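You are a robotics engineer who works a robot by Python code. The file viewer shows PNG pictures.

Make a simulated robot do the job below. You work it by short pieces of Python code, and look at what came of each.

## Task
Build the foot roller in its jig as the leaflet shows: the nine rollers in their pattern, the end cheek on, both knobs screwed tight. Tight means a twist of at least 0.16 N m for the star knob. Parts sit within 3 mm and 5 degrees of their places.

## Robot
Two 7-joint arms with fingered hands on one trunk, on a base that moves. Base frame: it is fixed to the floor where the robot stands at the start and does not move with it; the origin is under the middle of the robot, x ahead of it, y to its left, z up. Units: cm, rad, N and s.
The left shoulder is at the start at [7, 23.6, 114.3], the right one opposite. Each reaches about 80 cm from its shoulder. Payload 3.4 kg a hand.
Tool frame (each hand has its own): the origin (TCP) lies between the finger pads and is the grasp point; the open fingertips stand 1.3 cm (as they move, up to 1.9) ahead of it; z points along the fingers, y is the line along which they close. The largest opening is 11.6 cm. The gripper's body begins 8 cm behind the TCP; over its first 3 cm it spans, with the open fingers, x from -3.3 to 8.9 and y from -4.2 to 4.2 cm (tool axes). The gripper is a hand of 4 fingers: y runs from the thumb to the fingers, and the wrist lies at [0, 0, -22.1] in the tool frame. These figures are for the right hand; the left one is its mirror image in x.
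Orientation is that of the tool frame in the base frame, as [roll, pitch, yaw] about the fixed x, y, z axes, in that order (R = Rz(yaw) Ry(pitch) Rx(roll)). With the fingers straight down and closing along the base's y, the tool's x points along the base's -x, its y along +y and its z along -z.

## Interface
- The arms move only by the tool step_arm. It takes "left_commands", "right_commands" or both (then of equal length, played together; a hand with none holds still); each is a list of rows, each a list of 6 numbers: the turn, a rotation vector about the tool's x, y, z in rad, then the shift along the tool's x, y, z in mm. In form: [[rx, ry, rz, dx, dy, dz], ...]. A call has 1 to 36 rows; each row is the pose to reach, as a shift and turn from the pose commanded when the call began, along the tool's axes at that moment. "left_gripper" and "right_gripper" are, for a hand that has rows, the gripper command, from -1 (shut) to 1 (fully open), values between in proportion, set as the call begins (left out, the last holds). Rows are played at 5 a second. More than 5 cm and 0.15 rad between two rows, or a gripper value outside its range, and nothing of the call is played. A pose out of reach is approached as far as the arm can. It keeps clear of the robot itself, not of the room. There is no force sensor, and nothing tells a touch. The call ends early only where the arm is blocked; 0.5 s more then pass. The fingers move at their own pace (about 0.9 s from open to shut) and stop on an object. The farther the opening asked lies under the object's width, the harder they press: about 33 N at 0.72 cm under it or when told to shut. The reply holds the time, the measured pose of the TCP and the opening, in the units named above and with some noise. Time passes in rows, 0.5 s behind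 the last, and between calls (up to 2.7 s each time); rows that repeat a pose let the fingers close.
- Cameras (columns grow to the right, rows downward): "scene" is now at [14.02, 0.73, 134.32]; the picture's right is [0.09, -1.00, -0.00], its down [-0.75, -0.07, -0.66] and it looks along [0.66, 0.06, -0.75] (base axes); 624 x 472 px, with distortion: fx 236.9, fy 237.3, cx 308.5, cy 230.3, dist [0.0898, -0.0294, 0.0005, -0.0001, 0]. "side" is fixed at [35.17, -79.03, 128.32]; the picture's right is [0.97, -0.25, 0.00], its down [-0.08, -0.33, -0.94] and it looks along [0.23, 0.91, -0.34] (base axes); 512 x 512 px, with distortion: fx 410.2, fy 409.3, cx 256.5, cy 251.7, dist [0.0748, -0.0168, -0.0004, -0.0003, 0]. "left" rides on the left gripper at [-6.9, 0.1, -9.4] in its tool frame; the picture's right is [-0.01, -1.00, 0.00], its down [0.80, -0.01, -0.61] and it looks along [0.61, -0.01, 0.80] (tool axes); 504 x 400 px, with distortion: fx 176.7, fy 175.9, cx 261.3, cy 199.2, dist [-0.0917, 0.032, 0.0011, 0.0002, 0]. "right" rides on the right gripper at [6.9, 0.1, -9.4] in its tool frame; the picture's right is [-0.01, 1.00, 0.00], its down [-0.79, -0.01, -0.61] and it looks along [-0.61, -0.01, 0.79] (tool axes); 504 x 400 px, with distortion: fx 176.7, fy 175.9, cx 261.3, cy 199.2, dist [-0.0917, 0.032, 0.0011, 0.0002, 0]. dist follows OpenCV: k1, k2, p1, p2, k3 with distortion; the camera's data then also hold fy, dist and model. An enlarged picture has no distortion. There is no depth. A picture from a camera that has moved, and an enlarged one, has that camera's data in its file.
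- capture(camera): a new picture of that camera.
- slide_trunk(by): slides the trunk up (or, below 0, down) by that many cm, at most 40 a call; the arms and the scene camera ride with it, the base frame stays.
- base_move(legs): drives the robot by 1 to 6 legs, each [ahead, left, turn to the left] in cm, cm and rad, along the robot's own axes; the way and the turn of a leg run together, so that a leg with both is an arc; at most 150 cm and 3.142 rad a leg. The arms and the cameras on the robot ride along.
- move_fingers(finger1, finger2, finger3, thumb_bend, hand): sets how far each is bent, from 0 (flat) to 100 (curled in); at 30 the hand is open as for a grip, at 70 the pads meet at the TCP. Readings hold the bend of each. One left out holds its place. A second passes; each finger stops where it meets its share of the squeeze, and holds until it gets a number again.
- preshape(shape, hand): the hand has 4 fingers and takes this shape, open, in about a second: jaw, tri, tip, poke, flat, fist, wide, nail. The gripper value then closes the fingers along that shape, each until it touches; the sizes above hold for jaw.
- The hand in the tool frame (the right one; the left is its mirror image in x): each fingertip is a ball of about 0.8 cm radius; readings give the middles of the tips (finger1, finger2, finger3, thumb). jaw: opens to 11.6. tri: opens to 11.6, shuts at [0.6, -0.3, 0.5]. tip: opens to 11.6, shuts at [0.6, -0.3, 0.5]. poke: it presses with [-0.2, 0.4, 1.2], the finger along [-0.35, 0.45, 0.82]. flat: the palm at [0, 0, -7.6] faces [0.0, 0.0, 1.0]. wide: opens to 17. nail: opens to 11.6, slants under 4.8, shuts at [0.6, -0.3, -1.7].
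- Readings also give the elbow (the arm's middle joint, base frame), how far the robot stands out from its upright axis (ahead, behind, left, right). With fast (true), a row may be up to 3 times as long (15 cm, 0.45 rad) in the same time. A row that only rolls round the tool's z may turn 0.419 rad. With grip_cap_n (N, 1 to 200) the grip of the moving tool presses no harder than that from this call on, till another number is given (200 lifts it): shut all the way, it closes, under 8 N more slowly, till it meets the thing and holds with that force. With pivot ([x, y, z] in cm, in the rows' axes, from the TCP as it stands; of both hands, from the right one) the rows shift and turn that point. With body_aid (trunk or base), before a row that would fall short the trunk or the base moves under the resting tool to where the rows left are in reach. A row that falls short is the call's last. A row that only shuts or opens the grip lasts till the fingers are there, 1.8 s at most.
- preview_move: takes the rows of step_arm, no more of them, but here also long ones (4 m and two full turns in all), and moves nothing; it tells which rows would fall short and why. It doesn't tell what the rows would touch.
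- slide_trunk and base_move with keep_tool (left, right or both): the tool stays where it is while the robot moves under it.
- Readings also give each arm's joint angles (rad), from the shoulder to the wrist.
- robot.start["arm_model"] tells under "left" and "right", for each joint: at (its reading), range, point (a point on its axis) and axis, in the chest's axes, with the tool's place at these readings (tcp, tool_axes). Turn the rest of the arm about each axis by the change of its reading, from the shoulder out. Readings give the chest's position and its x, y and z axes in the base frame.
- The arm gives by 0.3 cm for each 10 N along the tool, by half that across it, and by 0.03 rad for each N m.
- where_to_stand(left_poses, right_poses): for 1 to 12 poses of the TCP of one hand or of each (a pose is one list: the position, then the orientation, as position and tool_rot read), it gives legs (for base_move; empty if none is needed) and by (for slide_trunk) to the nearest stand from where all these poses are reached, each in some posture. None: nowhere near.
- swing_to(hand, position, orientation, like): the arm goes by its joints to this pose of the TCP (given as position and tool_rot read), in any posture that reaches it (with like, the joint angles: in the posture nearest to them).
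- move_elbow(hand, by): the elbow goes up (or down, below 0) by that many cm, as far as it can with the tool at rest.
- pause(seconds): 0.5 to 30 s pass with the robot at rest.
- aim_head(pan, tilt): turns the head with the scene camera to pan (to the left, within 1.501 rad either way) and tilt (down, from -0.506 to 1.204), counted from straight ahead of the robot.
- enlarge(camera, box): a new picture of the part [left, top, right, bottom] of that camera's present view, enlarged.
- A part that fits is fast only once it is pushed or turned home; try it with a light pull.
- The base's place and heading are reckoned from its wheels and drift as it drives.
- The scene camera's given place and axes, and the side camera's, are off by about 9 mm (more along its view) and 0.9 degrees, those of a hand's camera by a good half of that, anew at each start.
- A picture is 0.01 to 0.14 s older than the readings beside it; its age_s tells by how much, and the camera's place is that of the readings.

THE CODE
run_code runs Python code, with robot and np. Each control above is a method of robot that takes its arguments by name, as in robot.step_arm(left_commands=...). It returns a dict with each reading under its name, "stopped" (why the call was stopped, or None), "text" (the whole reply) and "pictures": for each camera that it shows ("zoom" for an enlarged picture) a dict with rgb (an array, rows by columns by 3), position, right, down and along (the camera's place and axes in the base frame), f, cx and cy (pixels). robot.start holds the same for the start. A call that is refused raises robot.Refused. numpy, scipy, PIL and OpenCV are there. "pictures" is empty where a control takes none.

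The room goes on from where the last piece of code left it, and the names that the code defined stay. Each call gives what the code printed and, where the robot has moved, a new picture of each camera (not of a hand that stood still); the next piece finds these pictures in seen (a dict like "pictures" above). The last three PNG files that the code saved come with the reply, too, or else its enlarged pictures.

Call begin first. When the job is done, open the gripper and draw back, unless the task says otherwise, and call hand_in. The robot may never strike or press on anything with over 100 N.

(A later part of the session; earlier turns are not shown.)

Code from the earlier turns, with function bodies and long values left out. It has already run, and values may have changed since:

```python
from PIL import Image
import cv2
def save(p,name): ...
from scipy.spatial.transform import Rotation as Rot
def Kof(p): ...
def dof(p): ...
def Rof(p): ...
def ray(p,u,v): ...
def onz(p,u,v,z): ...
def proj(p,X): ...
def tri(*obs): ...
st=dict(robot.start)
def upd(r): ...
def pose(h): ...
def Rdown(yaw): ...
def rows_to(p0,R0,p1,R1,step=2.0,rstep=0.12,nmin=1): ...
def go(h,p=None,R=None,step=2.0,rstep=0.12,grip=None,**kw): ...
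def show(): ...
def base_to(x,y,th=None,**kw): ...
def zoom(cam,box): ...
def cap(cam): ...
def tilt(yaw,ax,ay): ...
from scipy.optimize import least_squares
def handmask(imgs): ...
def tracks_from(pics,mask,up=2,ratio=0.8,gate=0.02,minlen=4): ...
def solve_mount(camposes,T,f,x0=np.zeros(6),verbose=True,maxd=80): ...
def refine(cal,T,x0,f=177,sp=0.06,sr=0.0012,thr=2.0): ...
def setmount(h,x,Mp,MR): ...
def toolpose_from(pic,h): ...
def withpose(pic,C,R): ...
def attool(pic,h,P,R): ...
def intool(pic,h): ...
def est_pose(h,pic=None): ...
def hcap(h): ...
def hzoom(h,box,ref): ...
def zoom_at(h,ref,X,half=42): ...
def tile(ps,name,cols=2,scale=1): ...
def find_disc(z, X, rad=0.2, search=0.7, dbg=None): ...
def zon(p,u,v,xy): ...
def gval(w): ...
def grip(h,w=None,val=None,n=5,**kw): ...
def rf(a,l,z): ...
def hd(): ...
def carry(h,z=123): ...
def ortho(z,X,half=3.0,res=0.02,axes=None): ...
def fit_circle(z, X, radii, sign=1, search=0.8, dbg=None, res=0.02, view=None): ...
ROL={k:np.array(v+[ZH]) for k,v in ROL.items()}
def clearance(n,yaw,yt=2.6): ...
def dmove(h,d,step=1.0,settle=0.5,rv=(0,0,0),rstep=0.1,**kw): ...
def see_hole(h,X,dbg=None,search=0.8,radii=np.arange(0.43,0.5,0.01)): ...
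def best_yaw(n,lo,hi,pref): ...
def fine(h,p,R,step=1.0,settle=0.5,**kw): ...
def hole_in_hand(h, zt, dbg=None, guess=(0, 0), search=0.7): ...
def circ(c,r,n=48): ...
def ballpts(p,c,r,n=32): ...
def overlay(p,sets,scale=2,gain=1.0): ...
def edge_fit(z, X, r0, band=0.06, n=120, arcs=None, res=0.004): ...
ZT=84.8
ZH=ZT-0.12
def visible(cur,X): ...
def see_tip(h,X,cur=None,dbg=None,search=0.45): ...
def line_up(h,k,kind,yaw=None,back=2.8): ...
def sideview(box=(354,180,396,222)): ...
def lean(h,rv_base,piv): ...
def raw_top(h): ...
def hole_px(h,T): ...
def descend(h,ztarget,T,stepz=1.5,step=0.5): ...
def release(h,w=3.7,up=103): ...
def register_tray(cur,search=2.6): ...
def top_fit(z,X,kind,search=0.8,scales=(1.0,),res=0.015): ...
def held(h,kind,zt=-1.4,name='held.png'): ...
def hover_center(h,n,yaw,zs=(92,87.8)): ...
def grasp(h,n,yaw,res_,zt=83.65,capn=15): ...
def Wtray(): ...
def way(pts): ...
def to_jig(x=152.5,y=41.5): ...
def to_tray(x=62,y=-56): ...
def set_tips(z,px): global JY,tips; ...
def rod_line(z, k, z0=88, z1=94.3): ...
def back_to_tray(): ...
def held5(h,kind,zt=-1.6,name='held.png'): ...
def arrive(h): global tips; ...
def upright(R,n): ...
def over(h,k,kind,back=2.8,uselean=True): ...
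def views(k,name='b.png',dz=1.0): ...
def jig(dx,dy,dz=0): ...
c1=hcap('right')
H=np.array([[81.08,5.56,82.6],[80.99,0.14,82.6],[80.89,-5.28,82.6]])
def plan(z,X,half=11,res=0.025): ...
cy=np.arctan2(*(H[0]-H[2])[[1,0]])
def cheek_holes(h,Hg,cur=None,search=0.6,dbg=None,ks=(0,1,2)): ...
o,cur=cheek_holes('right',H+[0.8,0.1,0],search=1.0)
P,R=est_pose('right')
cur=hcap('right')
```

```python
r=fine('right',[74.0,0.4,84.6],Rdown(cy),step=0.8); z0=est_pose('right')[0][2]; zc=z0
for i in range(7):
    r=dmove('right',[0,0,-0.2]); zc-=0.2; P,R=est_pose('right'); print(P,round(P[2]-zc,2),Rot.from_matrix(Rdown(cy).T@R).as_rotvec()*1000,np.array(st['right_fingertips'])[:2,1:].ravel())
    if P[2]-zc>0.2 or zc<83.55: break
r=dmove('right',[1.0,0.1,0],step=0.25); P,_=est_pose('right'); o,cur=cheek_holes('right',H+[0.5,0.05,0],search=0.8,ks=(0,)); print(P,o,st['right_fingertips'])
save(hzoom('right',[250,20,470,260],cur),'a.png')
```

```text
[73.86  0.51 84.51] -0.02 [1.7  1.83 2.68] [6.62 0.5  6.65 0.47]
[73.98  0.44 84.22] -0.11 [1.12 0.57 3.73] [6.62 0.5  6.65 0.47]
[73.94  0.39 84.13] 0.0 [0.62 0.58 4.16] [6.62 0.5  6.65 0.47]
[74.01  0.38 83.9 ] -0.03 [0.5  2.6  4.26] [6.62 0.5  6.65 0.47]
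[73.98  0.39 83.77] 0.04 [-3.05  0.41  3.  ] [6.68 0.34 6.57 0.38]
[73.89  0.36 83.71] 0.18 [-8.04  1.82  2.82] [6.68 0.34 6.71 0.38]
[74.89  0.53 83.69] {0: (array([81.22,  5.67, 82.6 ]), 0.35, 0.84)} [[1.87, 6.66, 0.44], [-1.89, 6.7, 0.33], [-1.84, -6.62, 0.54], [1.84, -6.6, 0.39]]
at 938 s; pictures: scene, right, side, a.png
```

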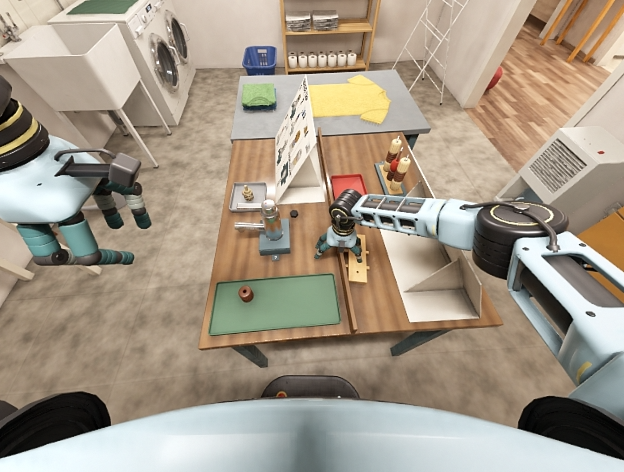

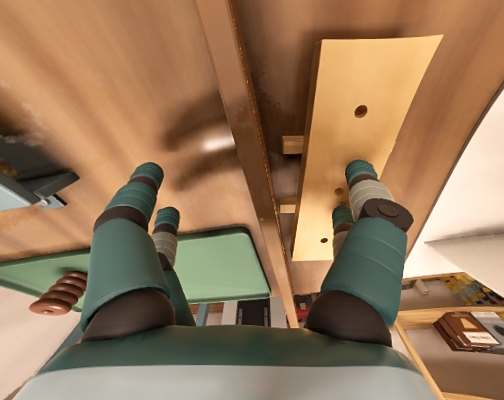

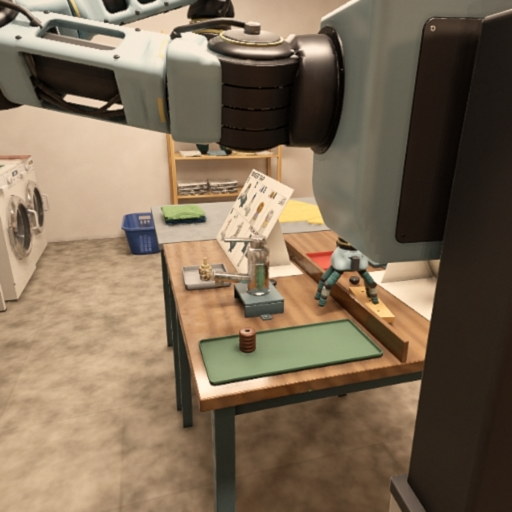

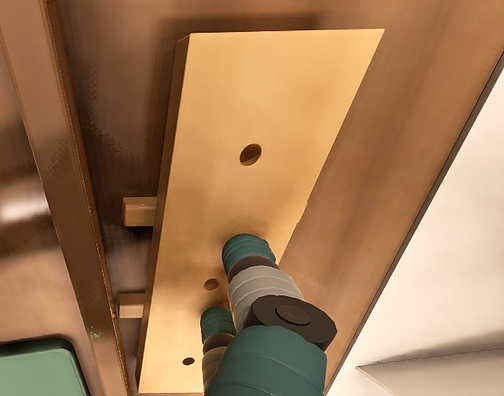

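```python
r=dmove('right',[0,0,5],step=1.0)
o,cur=cheek_holes('right',H+[0.12,0.05,0],search=0.5,ks=(0,)); print(o)
r=upd(robot.move_fingers(finger3=62,thumb_bend=62,hand='right')); print(st['right_fingertips'],st['right_bend'])
yw=cy+0.1; Rw=Rdown(yw)
near=np.array([77.25,1.6,0]); ctr=near-Rw@np.array([-1.9,6.62,0])
r=go('right',[ctr[0],ctr[1],88.5],Rw,step=1.0); r=fine('right',[ctr[0],ctr[1],87],Rw); P,R=est_pose('right')
FT=np.array([P+R@np.array(t) for t in st['right_fingertips']]); print(FT)
cur=hcap('right'); z=hzoom('right',[250,40,420,230],cur)
Image.fromarray(overlay(z,[np.vstack([circ([*f[:2],82.6],0.85,24) for f in FT[:2]]),np.vstack([circ([*f[:2],84.9],0.9,24) for f in FT[:2]])],scale=2)).save('a.png')
```

```text
{0: (array([81.1 ,  5.53, 82.6 ]), 0.355, 0.83)}
[[1.95, 6.6, 0.51], [-1.84, 6.52, 0.47], [-1.83, -4.42, 1.01], [1.88, -2.91, 0.97]] [29.0, 30.0, 45.0, 62.0]
[[76.88  5.54 86.38]
 [77.11  1.76 86.42]
 [67.14  0.78 85.8 ]
 [68.3   4.83 86.46]]
at 945 s; pictures: scene, right, side, a.png
```

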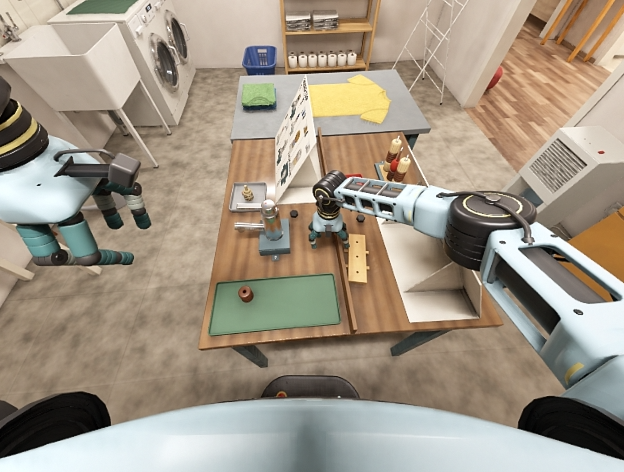

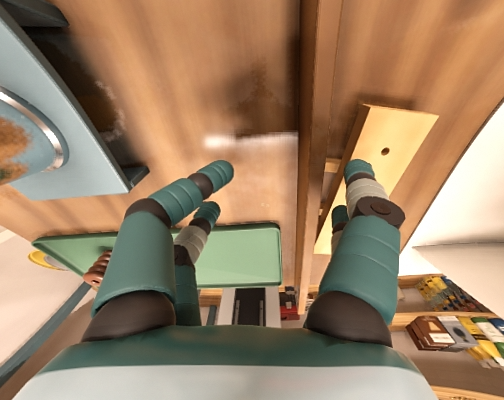

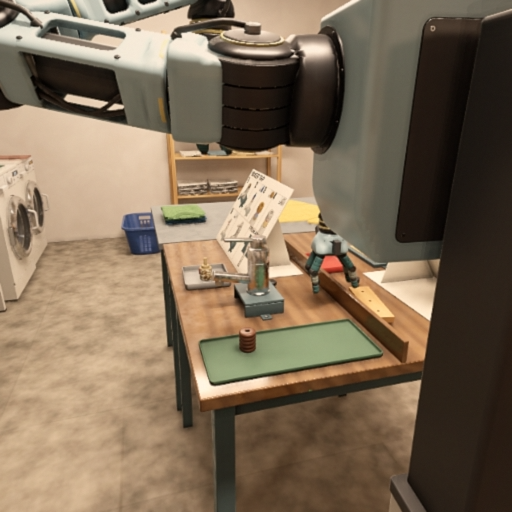

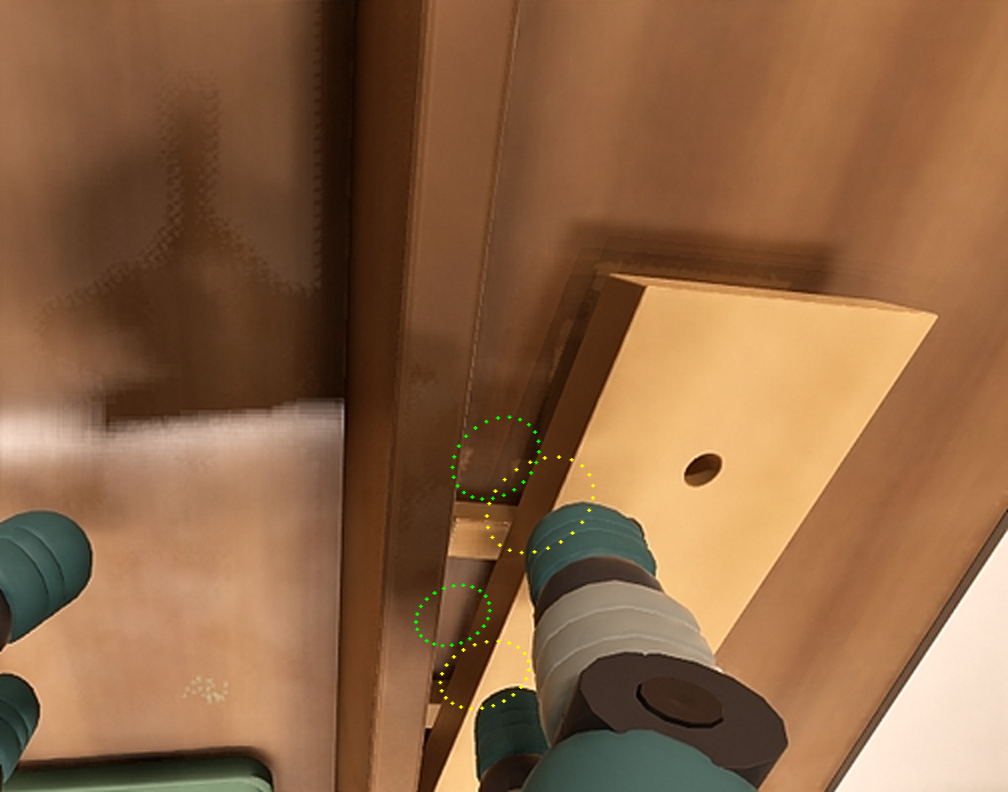

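```python
r=upd(robot.move_fingers(finger3=72,thumb_bend=72,hand='right')); upd(robot.pause(seconds=0.5)); print(st['right_fingertips'],st['right_bend'])
r=dmove('right',[0.1,0,-2.0],step=0.5); P,R=est_pose('right'); print(P)
okk=True
for dz in (-1.2,-0.6,-0.6):
    P0=P; r=dmove('right',[0,0,dz],step=0.3); P,R=est_pose('right'); print(P,round(P[2]-P0[2]-dz,2),Rot.from_matrix(Rw.T@R).as_rotvec()*1000)
    if P[2]-P0[2]-dz>0.25: okk=False; break
if okk:
    r=dmove('right',[1.75,0.1,0],step=0.25); P,R=est_pose('right'); print(P,[(P+R@np.array(t)).round(1) for t in st['right_fingertips']])
    r=dmove('right',[-0.3,0,0],step=0.3,settle=0); r=dmove('right',[0,0,5],step=0.8)
    r=go('right',[76,-2,97],Rdown(np.pi/2),step=1.5); upd(robot.pause(seconds=0.5)); cur=hcap('right'); z=hzoom('right',[150,10,370,200],cur)
    tile([plan(z,[80,1,82.6])],'a.png',cols=1)
```

```text
[[1.95, 6.6, 0.51], [-1.84, 6.52, 0.47], [-1.87, -1.13, 0.65], [1.94, -0.61, 0.45]] [29.0, 30.0, 67.0, 72.0]
[70.55  2.96 84.88]
[70.64  3.1  83.67] -0.01 [ 3.15 -1.06  0.41]
[70.66  3.16 83.15] 0.08 [ 2.54 -0.57 -1.3 ]
[70.6   3.03 82.59] 0.04 [ 1.8  -1.57 -1.91]
[72.28  3.06 82.58] [array([78.7,  5.5, 82. ]), array([79. ,  1.7, 82. ]), array([72. ,  1.1, 82.2]), array([71.5,  4.9, 82.1])]
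at 961 s; pictures: scene, right, side, a.png
```

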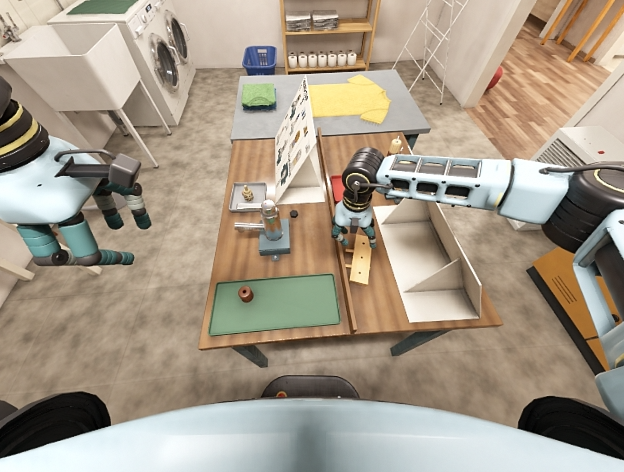

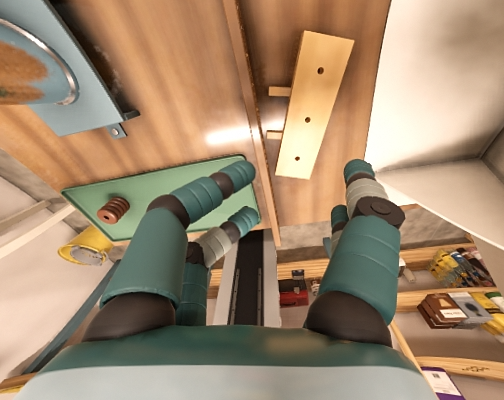

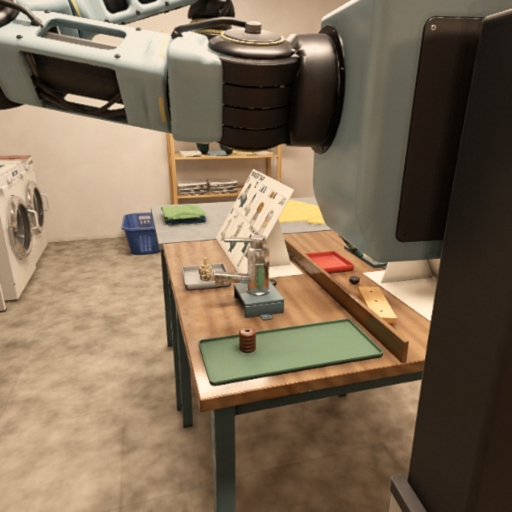

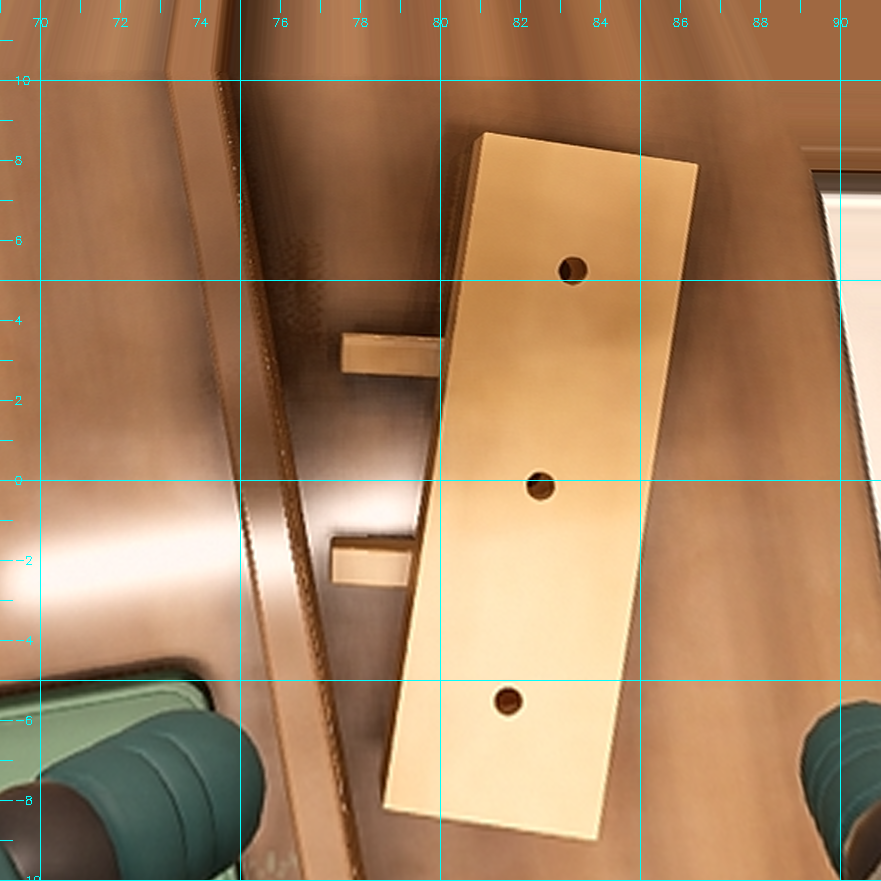

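```python
near=np.array([78.08,-3.6,0]); ctr=near-Rw@np.array([-1.9,6.57,0])
r=go('right',[ctr[0],ctr[1],89],Rw,step=1.0); r=fine('right',[ctr[0],ctr[1],87],Rw); P,R=est_pose('right')
FT=np.array([P+R@np.array(t) for t in st['right_fingertips']]); print(FT)
r=fine('right',[ctr[0],ctr[1],85],Rw,step=0.5); P,R=est_pose('right'); print(P)
okk=True
for dz in (-1.2,-0.6,82.62-P[2]+1.8):
    P0=P; r=dmove('right',[0,0,dz],step=0.3); P,R=est_pose('right'); print(P,round(P[2]-P0[2]-dz,2),Rot.from_matrix(Rw.T@R).as_rotvec()*1000)
    if P[2]-P0[2]-dz>0.25: okk=False; break
if okk:
    r=dmove('right',[1.8,0.0,0],step=0.25); P,R=est_pose('right'); print(P,[(P+R@np.array(t)).round(1) for t in st['right_fingertips']])
    r=dmove('right',[-0.3,0,0],step=0.3,settle=0); r=dmove('right',[0,0,5],step=0.8)
    r=go('right',[76,-2,97],Rdown(np.pi/2),step=1.5); upd(robot.pause(seconds=0.5)); cur=hcap('right'); z=hzoom('right',[150,10,370,200],cur)
    tile([plan(z,[80,1,82.6])],'a.png',cols=1)
```

```text
[[77.79  0.21 86.44]
 [78.05 -3.66 86.4 ]
 [71.01 -4.21 86.62]
 [70.6  -0.34 86.53]]
[71.32 -2.21 84.9 ]
[71.44 -2.17 83.8 ] 0.11 [ 2.34  1.62 -1.73]
[71.46 -2.25 83.18] -0.02 [-1.33 -0.1  -2.61]
[71.48 -2.26 82.81] 0.1 [-4.13 -0.97 -4.34]
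[73.24 -2.19 82.66] [array([79.8,  0.3, 82.1]), array([80. , -3.5, 82.2]), array([72.9, -4.2, 82.3]), array([72.5, -0.3, 82.2])]
at 979 s; pictures: scene, side, a.png
```

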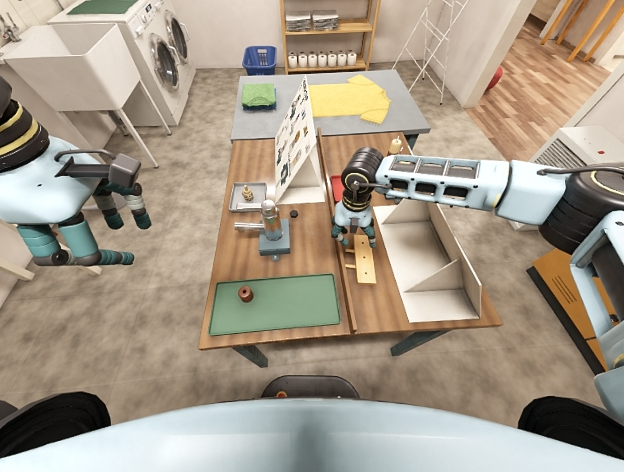

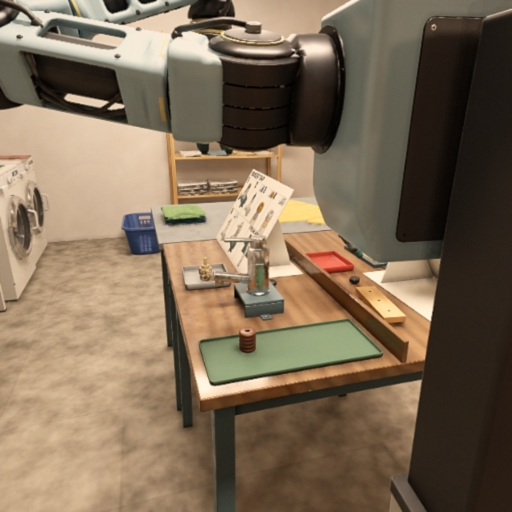

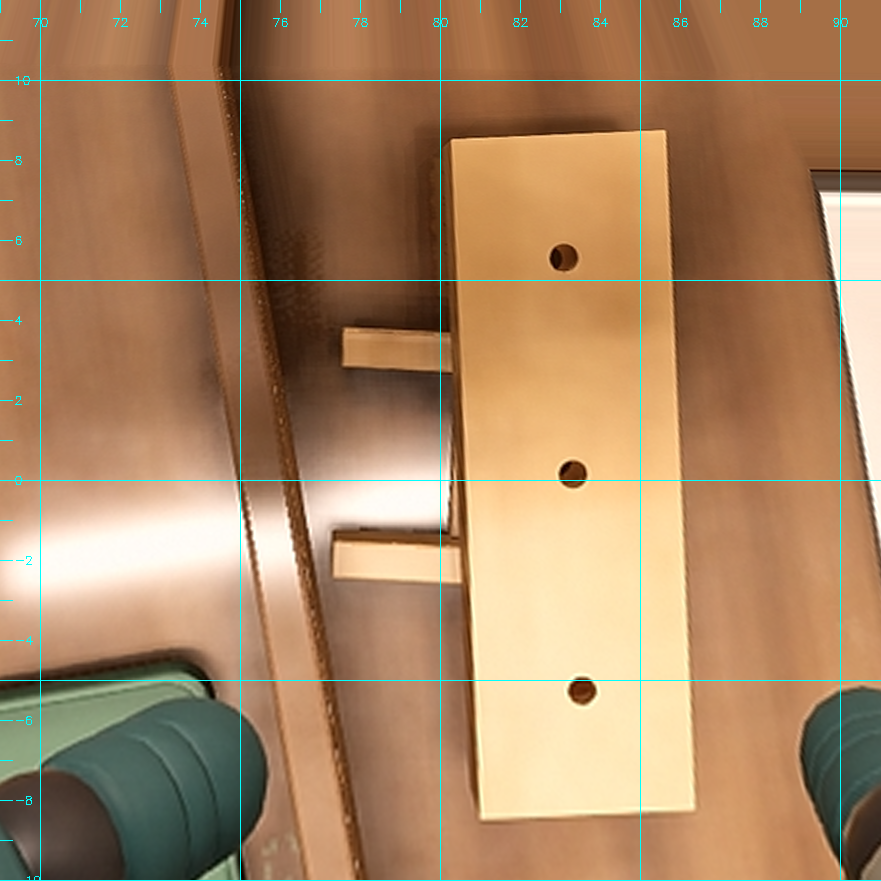

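```python
H=np.array([[83.08,5.57,82.6],[83.31,0.15,82.6],[83.55,-5.25,82.6]])
b3=onz(c1,93,157,ZT); print(b3)
r=go('right',[76,-10,116],Rdown(hd()-0.6),step=2.5,grip=gval(3.7)); r=upd(robot.preshape(shape='jaw',hand='right')); r=grip('right',3.7)
r=go('right',rf(36,-10,118),Rdown(hd()-np.pi/2),step=2.5)
r=base_to(60,-52,hd()); print(st['robot x, y, heading'])
ROL_c1_old=ROL['c1'].copy(); ROL_b3_old=ROL['b3'].copy()
r=go('right',[b3[0],b3[1],104],Rdown(0.1),step=2.5); upd(robot.pause(seconds=0.5)); cur=hcap('right')
z=zoom_at('right',cur,b3,half=55); Pt,rr,s=fit_circle(z,[b3[0],b3[1],ZH],[0.46],1,search=2.5); print(Pt,s)
if s>0.7:
    # carry the table's frame along: the divider gives its heading
    dth=0.173-Wtray()[2]-0.075; Mx=Rot.from_rotvec([0,0,dth]).as_matrix(); print('dth',dth)
    for n in ROL: ROL[n]=Mx@(ROL[n]-ROL_b3_old)+Pt
    res_=hover_center('right','b3',0.1); print(res_)
    if res_ is not None and np.abs(res_[0][:2]).max()<0.5: T=grasp('right','b3',0.1,res_,zt=83.5,capn=9)
print(Wtray())
```

```text
[ 49.75 -14.29  84.8 ]
[60.21, -51.65, 1.652]
[ 48.77 -14.77  84.68] 0.8490779399871826
dth 0.020520966343486144
hole [ 48.73 -14.76  84.8 ] 0.81 tool [ 48.73 -14.84  91.91] rot err [-4.08  3.24 -5.18]
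hole [ 48.76 -14.84  84.8 ] 0.78 tool [ 48.73 -14.75  87.92] rot err [ 2.52 -4.77  4.41]
(array([ 0.03, -0.1 , -3.12]), array([ 48.73, -14.75,  87.92]))
at [ 48.85 -14.78  83.4 ] [-0.37  5.73  4.5 ]
0.64 [[1.84, 0.89, 0.41], [-1.87, 1.54, 0.44], [-1.95, -1.33, 0.41], [1.85, -0.59, 0.27]]
0.64 [[1.84, 0.89, 0.41], [-1.87, 1.54, 0.44], [-1.95, -1.33, 0.41], [1.85, -0.59, 0.27]]
  held score 0.81
held [-0.27  0.15 -1.37]
(array([[ 1. , -0.1],
       [ 0.1,  1. ]]), array([ -3.03, -12.65]), np.float64(0.09800000000000003))
at 1003 s; pictures: scene, right, left, side, dbg.png, held.png
```

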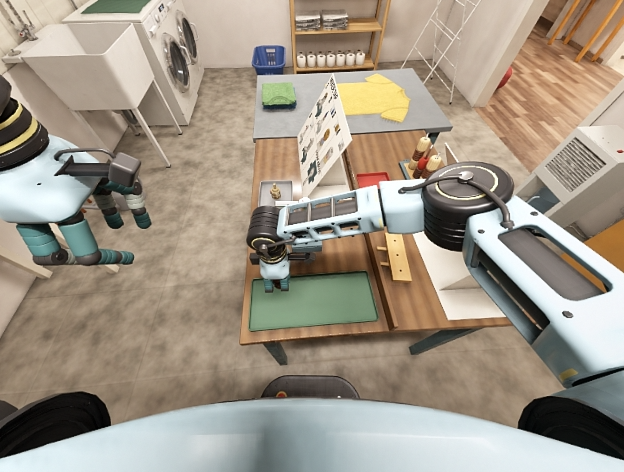

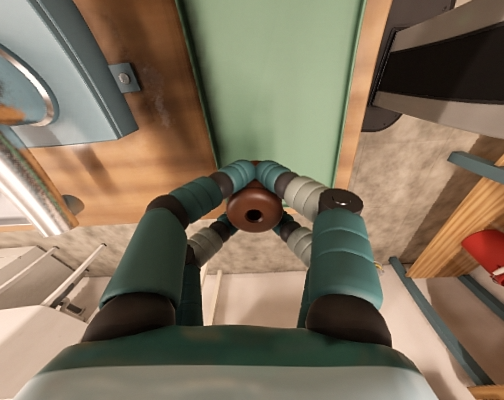

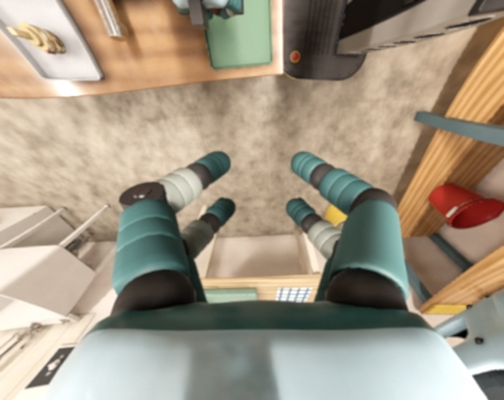

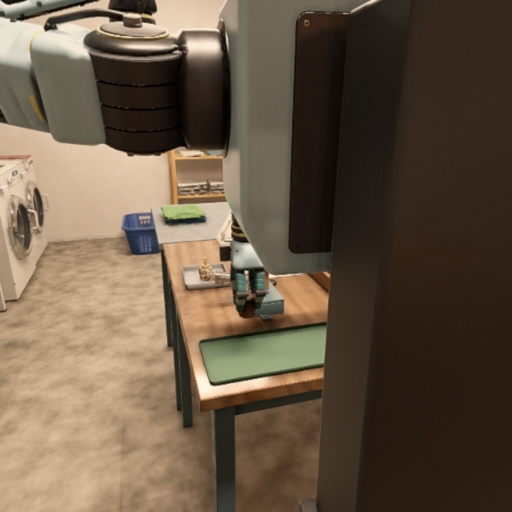

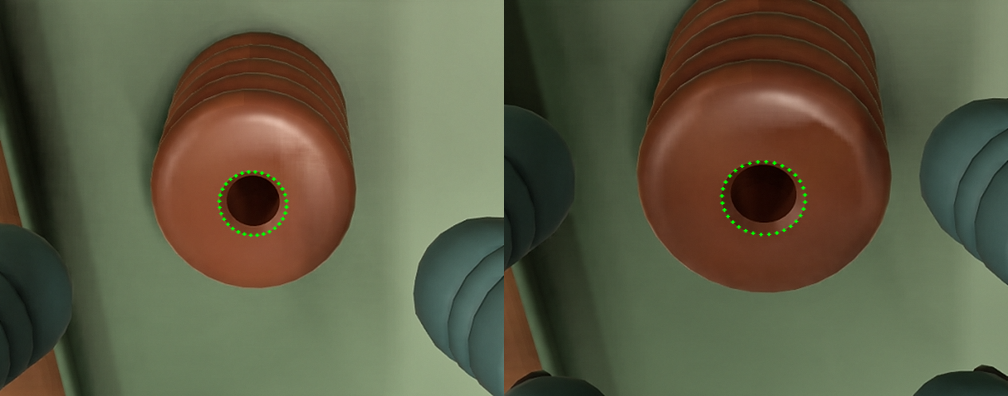

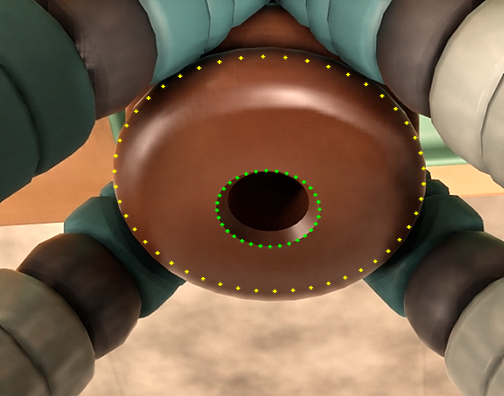

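```python
a=held5('right','b'); r=dmove('right',[2,0,-3],step=2.0); r=dmove('right',[-2,0,0],step=2.0); upd(robot.pause(seconds=6)); a=held5('right','b'); print(st['right_fingertips'])
```

```text
held score 0.81
  top [-0.19  0.15 -1.46] axis [0.03 0.02 1.  ] middle [-0.12  0.19  0.64] bottom [-0.06  0.23  2.74] inliers 83
  held score 0.8
  top [-0.19  0.18 -1.44] axis [0.03 0.01 1.  ] middle [-0.12  0.19  0.65] bottom [-0.05  0.2   2.75] inliers 83
[[1.84, 0.89, 0.41], [-1.87, 1.47, 0.42], [-1.95, -1.33, 0.41], [1.85, -0.59, 0.27]]
at 1012 s; pictures: scene, right, side, held.png
```

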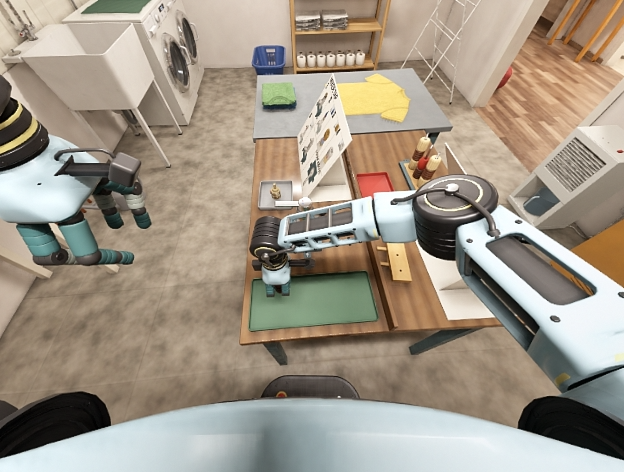

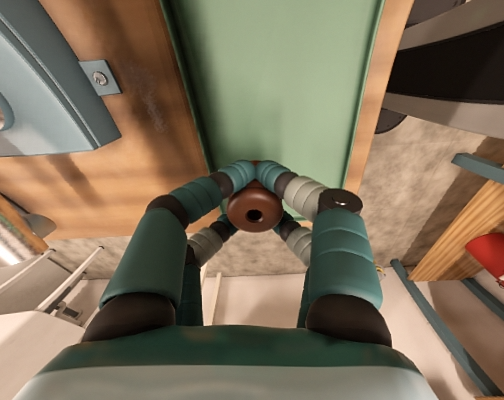

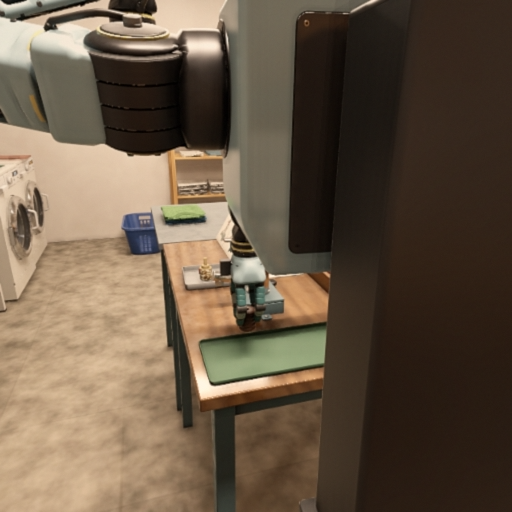

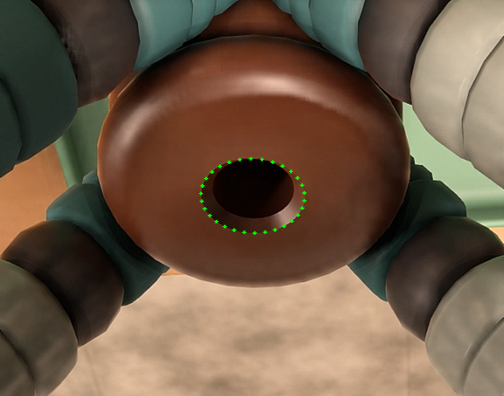

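```python
carry('right'); r=go('right',rf(33,-24,123),step=3)
r=base_to(92,-48.5,hd()); print(st['robot x, y, heading'])
cy=np.arctan2(*(H[0]-H[2])[[1,0]])
r=go('left',[80,-10,116],Rdown(cy+np.pi),step=2.5,grip=gval(6.6)); r=go('left',[81.5,-5,101],Rdown(cy+np.pi),step=2); upd(robot.pause(seconds=0.5))
dbg=[]; o,cur=cheek_holes('left',H,search=2.0,dbg=dbg); print(o); tile(dbg,'b.png',cols=3); show()
```

```text
[92.1, -49.24, 1.652]
{0: (array([82.91,  5.42, 82.6 ]), 0.345, 0.87), 1: (array([83.14,  0.01, 82.6 ]), 0.35, 0.85), 2: (array([83.37, -5.4 , 82.6 ]), 0.34, 0.89)}
clock 1027.3
left_position [81.47, -4.94, 100.9]
left_tool_rot [3.14, 0.005, -1.52]
left_grip_width 6.44
left_joint angles [1.599, 0.499, -1.784, 1.761, -1.59, 1.367, -0.344]
left_elbow [55.02, -19.72, 129.15]
right_position [113.34, -13.57, 122.98]
right_tool_rot [3.139, 0.002, 0.08]
right_grip_width 0.56
right_joint angles [1.854, 1.21, -1.279, 2.232, -1.127, 1.932, 1.124]
right_elbow [138.51, -26.06, 133.54]
robot x, y, heading [92.09, -49.25, 1.652]
stands out [54.1, 26.3, 40.6, 55.1]
chest position [92.01, -48.36, 129.01]
trunk travel left (down, up) [-80.1, 13.9]
at 1027 s; pictures: scene, right, left, side, b.png
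```

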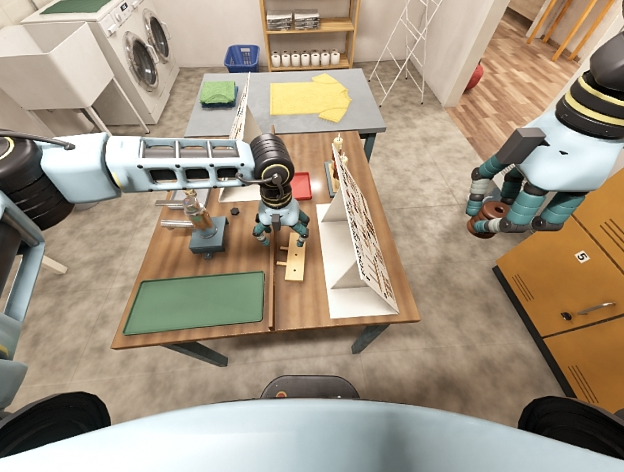

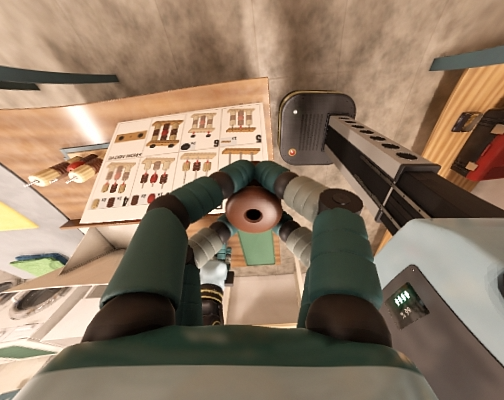

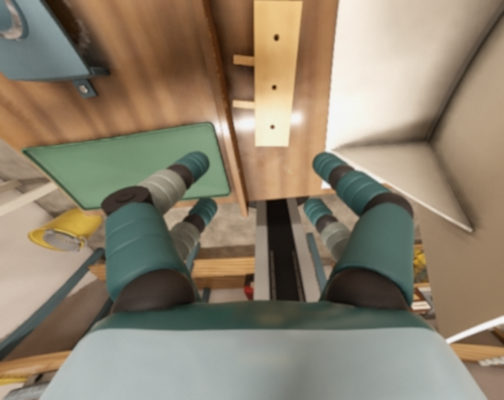

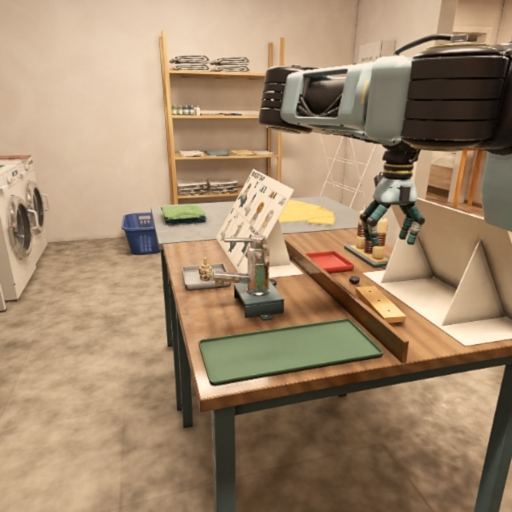

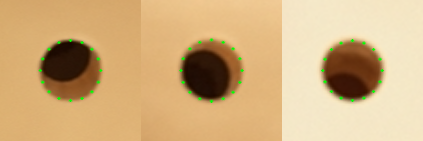

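```python
H=np.array([o[k][0] for k in range(3)]); cy=np.arctan2(*(H[0]-H[2])[[1,0]]); Rc=Rdown(cy+np.pi)
G=H.mean(0)+0.1*(H[0]-H[2])/10.8
r=go('left',[G[0],G[1],88],Rc,step=1.5); upd(robot.pause(seconds=0.5))
o,cur=cheek_holes('left',H,search=0.5); print(o,cur['tool'][0])
H=np.array([o[k][0] for k in range(3)]); cy=np.arctan2(*(H[0]-H[2])[[1,0]]); Rc=Rdown(cy+np.pi); G=H.mean(0)+0.1*(H[0]-H[2])/10.8
r=fine('left',[G[0],G[1],84.3],Rc,step=0.8); P,R=est_pose('left'); print(P,Rot.from_matrix(Rc.T@R).as_rotvec()*1000)
r=fine('left',[G[0],G[1],82.5],Rc,step=0.4); P,R=est_pose('left'); print(P,Rot.from_matrix(Rc.T@R).as_rotvec()*1000,st['left_fingertips'])
o,cur=cheek_holes('left',H,search=0.5); print({k:(R.T@(v[0]-P),v[1]) for k,v in o.items()})
sc=cap('scene'); u,v=proj(sc,G); tile([zoom('scene',[u-40,v-40,u+40,v+30]),zoom('side',[345,265,415,335])],'a.png')
```

```text
{0: (array([82.93,  5.4 , 82.6 ]), 0.345, 0.83), 1: (array([83.16, -0.02, 82.6 ]), 0.35, 0.89), 2: (array([83.39, -5.45, 82.6 ]), 0.345, 0.89)} [83.29  0.09 88.02]
[83.13  0.18 84.29] [-3.01  3.8   3.08]
[83.13  0.05 82.52] [ 2.67 -3.65 -5.94] [[-1.91, 4.02, 0.43], [1.87, 4.13, 0.45], [1.91, -4.17, 0.52], [-1.82, -4.11, 0.39]]
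{0: (array([-5.44, -0.04, -0.06]), 0.35), 1: (array([-0.01, -0.  , -0.08]), 0.345), 2: (array([ 5.45,  0.02, -0.1 ]), 0.345)}
at 1034 s; pictures: scene, left, side, a.png
```

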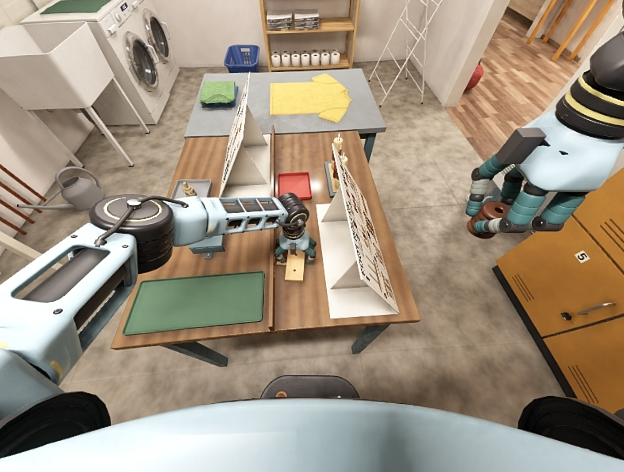

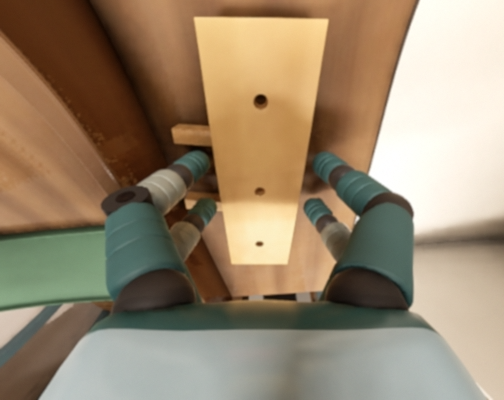

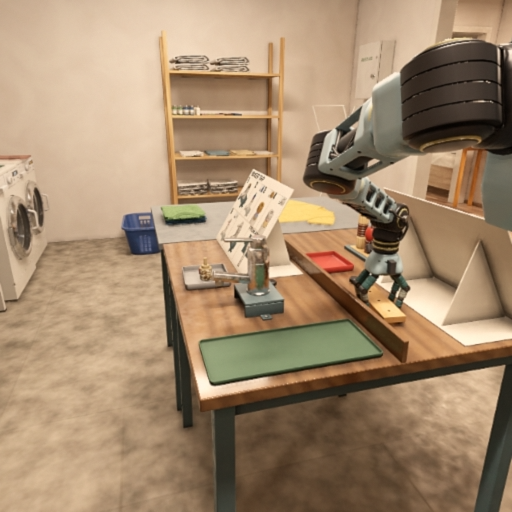

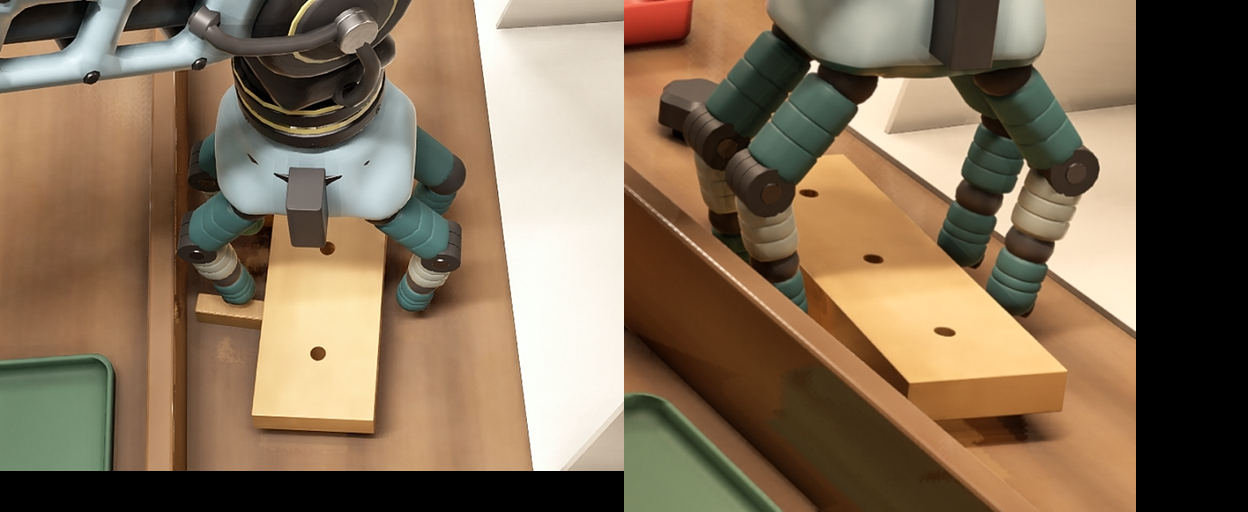

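```python
SP=5.42; CW=2.69; CL=8.5
def cheek_model():
    P=[];N=[]
    t=np.linspace(0,2*np.pi,36,endpoint=False); U=np.c_[np.cos(t),np.sin(t),0*t]
    for x in(-SP,0,SP): P+=list(0.35*U+[x,0,0]); N+=list(U)
    for x in np.arange(-8.2,8.21,0.2):
        for s in(1,-1): P.append([x,s*CW,0]); N.append([0,s,0])
    for y in np.arange(-2.4,2.41,0.2):
        for s in(1,-1): P.append([s*CL,y,0]); N.append([s,0,0])
    return np.array(P,float),np.array(N,float)
def pin(z,X):
    c=(X-z['position'])@Rof(z); return c[...,:2]/c[...,2:]*z['f']+[z['cx'],z['cy']]
def fit_edges(zs,P,N,x,bands=(0.3,0.12,0.06,0.04),free=(0,1,2,3,4,5),gmin=0.25):
    ims=[cv2.GaussianBlur(np.asarray(z['rgb']).astype(np.float32),(0,0),0.9) for z in zs]; x=np.array(x,float); free=list(free)
    for band in bands:
        A=Rot.from_rotvec(x[3:]).as_matrix(); Pw=P@A.T+x[:3]; Nw=N@A.T; O=[]
        rr=np.linspace(-band,band,41)
        for z,im in zip(zs,ims):
            uv=pin(z,Pw[:,None,:]+Nw[:,None,:]*rr[None,:,None]).astype(np.float32)
            ins=(uv[...,0].min(1)>2)&(uv[...,0].max(1)<im.shape[1]-3)&(uv[...,1].min(1)>2)&(uv[...,1].max(1)<im.shape[0]-3)
            S=cv2.remap(im,uv[...,0],uv[...,1],cv2.INTER_CUBIC); L=np.linalg.norm(uv[:,-1]-uv[:,0],axis=1)/40
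            G=np.linalg.norm(np.gradient(S,axis=1),axis=2)/L[:,None]; k=G.argmax(1); g=G.max(1); ok=ins&(k>0)&(k<40)&(g>1.5); i=np.where(ok)[0]; k=k[i]
            a,b,c=G[i,k-1],G[i,k],G[i,k+1]; fr=0.5*(a-c)/(a-2*b+c-1e-9); q=uv[i,k]+fr[:,None]*(uv[i,k+1]-uv[i,k-1])/2
            Tn=np.cross(Nw[i],A[:,2]); tt=pin(z,Pw[i]+0.01*Tn)-pin(z,Pw[i]); nn=np.c_[-tt[:,1],tt[:,0]]; nn/=np.linalg.norm(nn,axis=1)[:,None]+1e-12
            O.append((z,i,q,nn))
        def f(y):
            xx=x.copy(); xx[free]=y; Pw=P@Rot.from_rotvec(xx[3:]).as_matrix().T+xx[:3]
            return np.concatenate([((pin(z,Pw[i])-q)*nn).sum(1) for z,i,q,nn in O])
        s=least_squares(f,x[free],loss='cauchy',f_scale=0.5); x[free]=s.x
    e=np.abs(f(x[free])); return x,int((e<1).sum()),len(e)
CP,CN=cheek_model()
def cheek_in_hand(h='left',x0=None,name='held.png'):
    t=intool(cap(h),h); x0=np.array([0,0,-0.1,0,0,0.]) if x0 is None else x0
    zs=[hzoom(h,b,t) for b in ([185,8,340,130],[195,110,325,213],[205,190,315,277])]
    x,n,m=fit_edges(zs,CP,CN,x0); print('cheek at',x[:3].round(3),'rot mrad',(x[3:]*1000).round(1),n,m)
    Pw=CP@Rot.from_rotvec(x[3:]).as_matrix().T+x[:3]; tile([overlay(z,[Pw[::2]],scale=1) for z in zs],name,cols=3); return x
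xc=cheek_in_hand()
r=grip('left',val=-1,n=8,grip_cap_n=15); print(st['left_grip_width'],st['left_fingertips']); xc=cheek_in_hand(x0=xc)
r=dmove('left',[0,0,1.5],step=0.4); xc=cheek_in_hand(x0=xc); print(st['left_grip_width'],st['left_fingertips'])
```

```text
cheek at [-0.04 -0.01 -0.14] rot mrad [1.2 5.6 5.1] 323 370
4.84 [[-1.93, 3.35, 0.5], [1.86, 3.35, 0.39], [1.89, -3.03, 0.33], [-1.76, -3.07, 0.42]]
cheek at [-0.05  0.1  -0.15] rot mrad [7.3 1.  7.7] 331 372
cheek at [-0.05  0.09 -0.15] rot mrad [7.5 1.1 7.4] 328 370
4.84 [[-1.93, 3.35, 0.5], [1.86, 3.35, 0.39], [1.89, -3.03, 0.33], [-1.76, -3.07, 0.42]]
at 1040 s; pictures: scene, left, side, held.png
```

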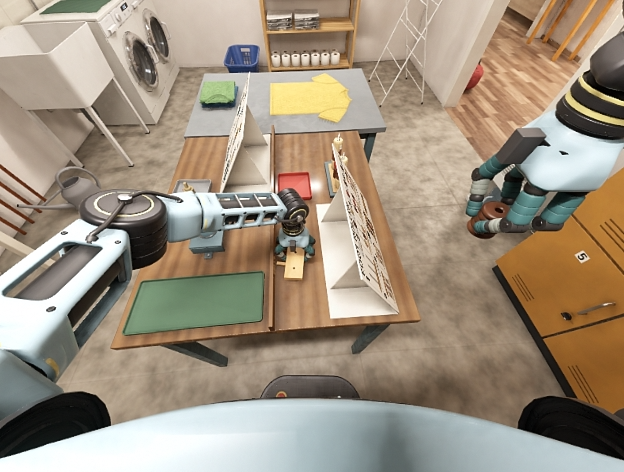

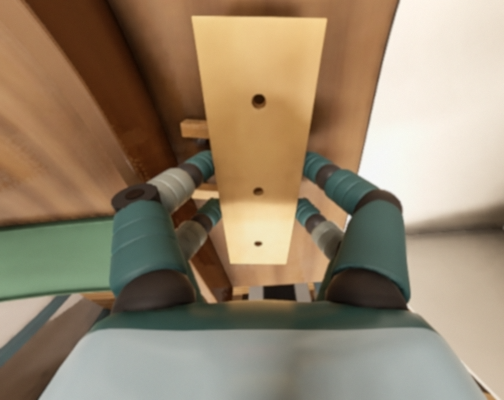

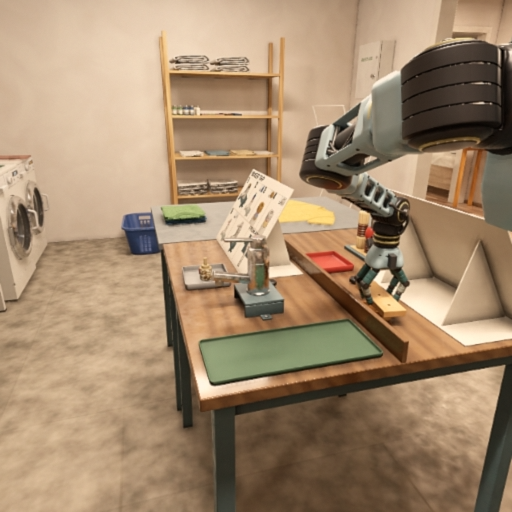

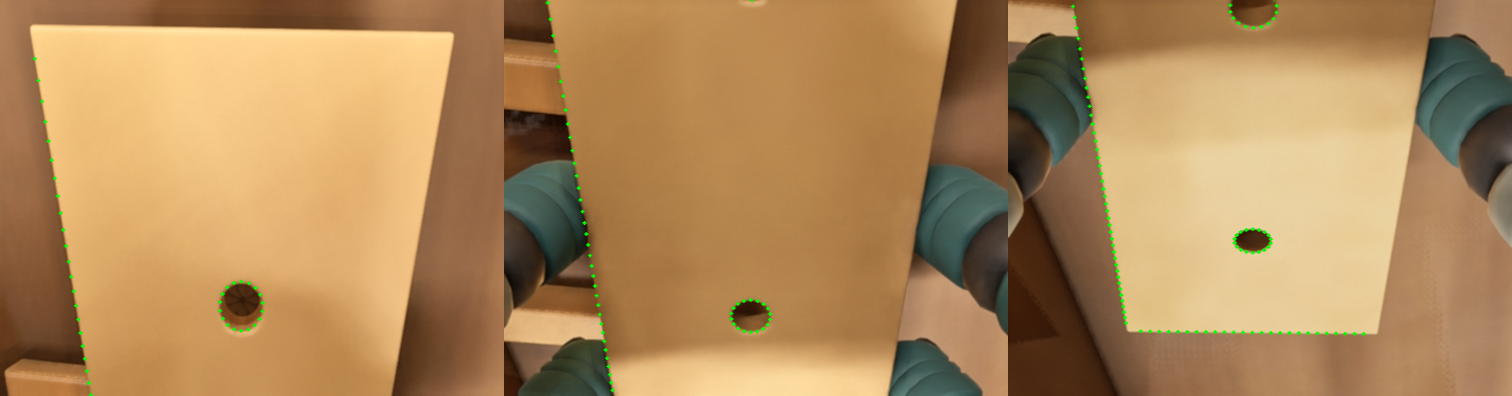

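```python
r=dmove('left',[0,0,12],step=1.2,settle=0); carry('left'); carry('right')
z=arrive('right'); xc=cheek_in_hand(x0=xc); a=held5('right','b',name='b.png')
```

```text
[145.29, 44.03, -3.014]
cheek at [-0.05  0.08 -0.16] rot mrad [5.9 4.3 6.6] 334 371
  held score 0.94
  top [-0.12  0.02 -1.48] axis [0.01 0.02 1.  ] middle [-0.09  0.05  0.62] bottom [-0.06  0.08  2.72] inliers 90
at 1071 s; pictures: scene, right, left, side, a.png, held.png, b.png
```

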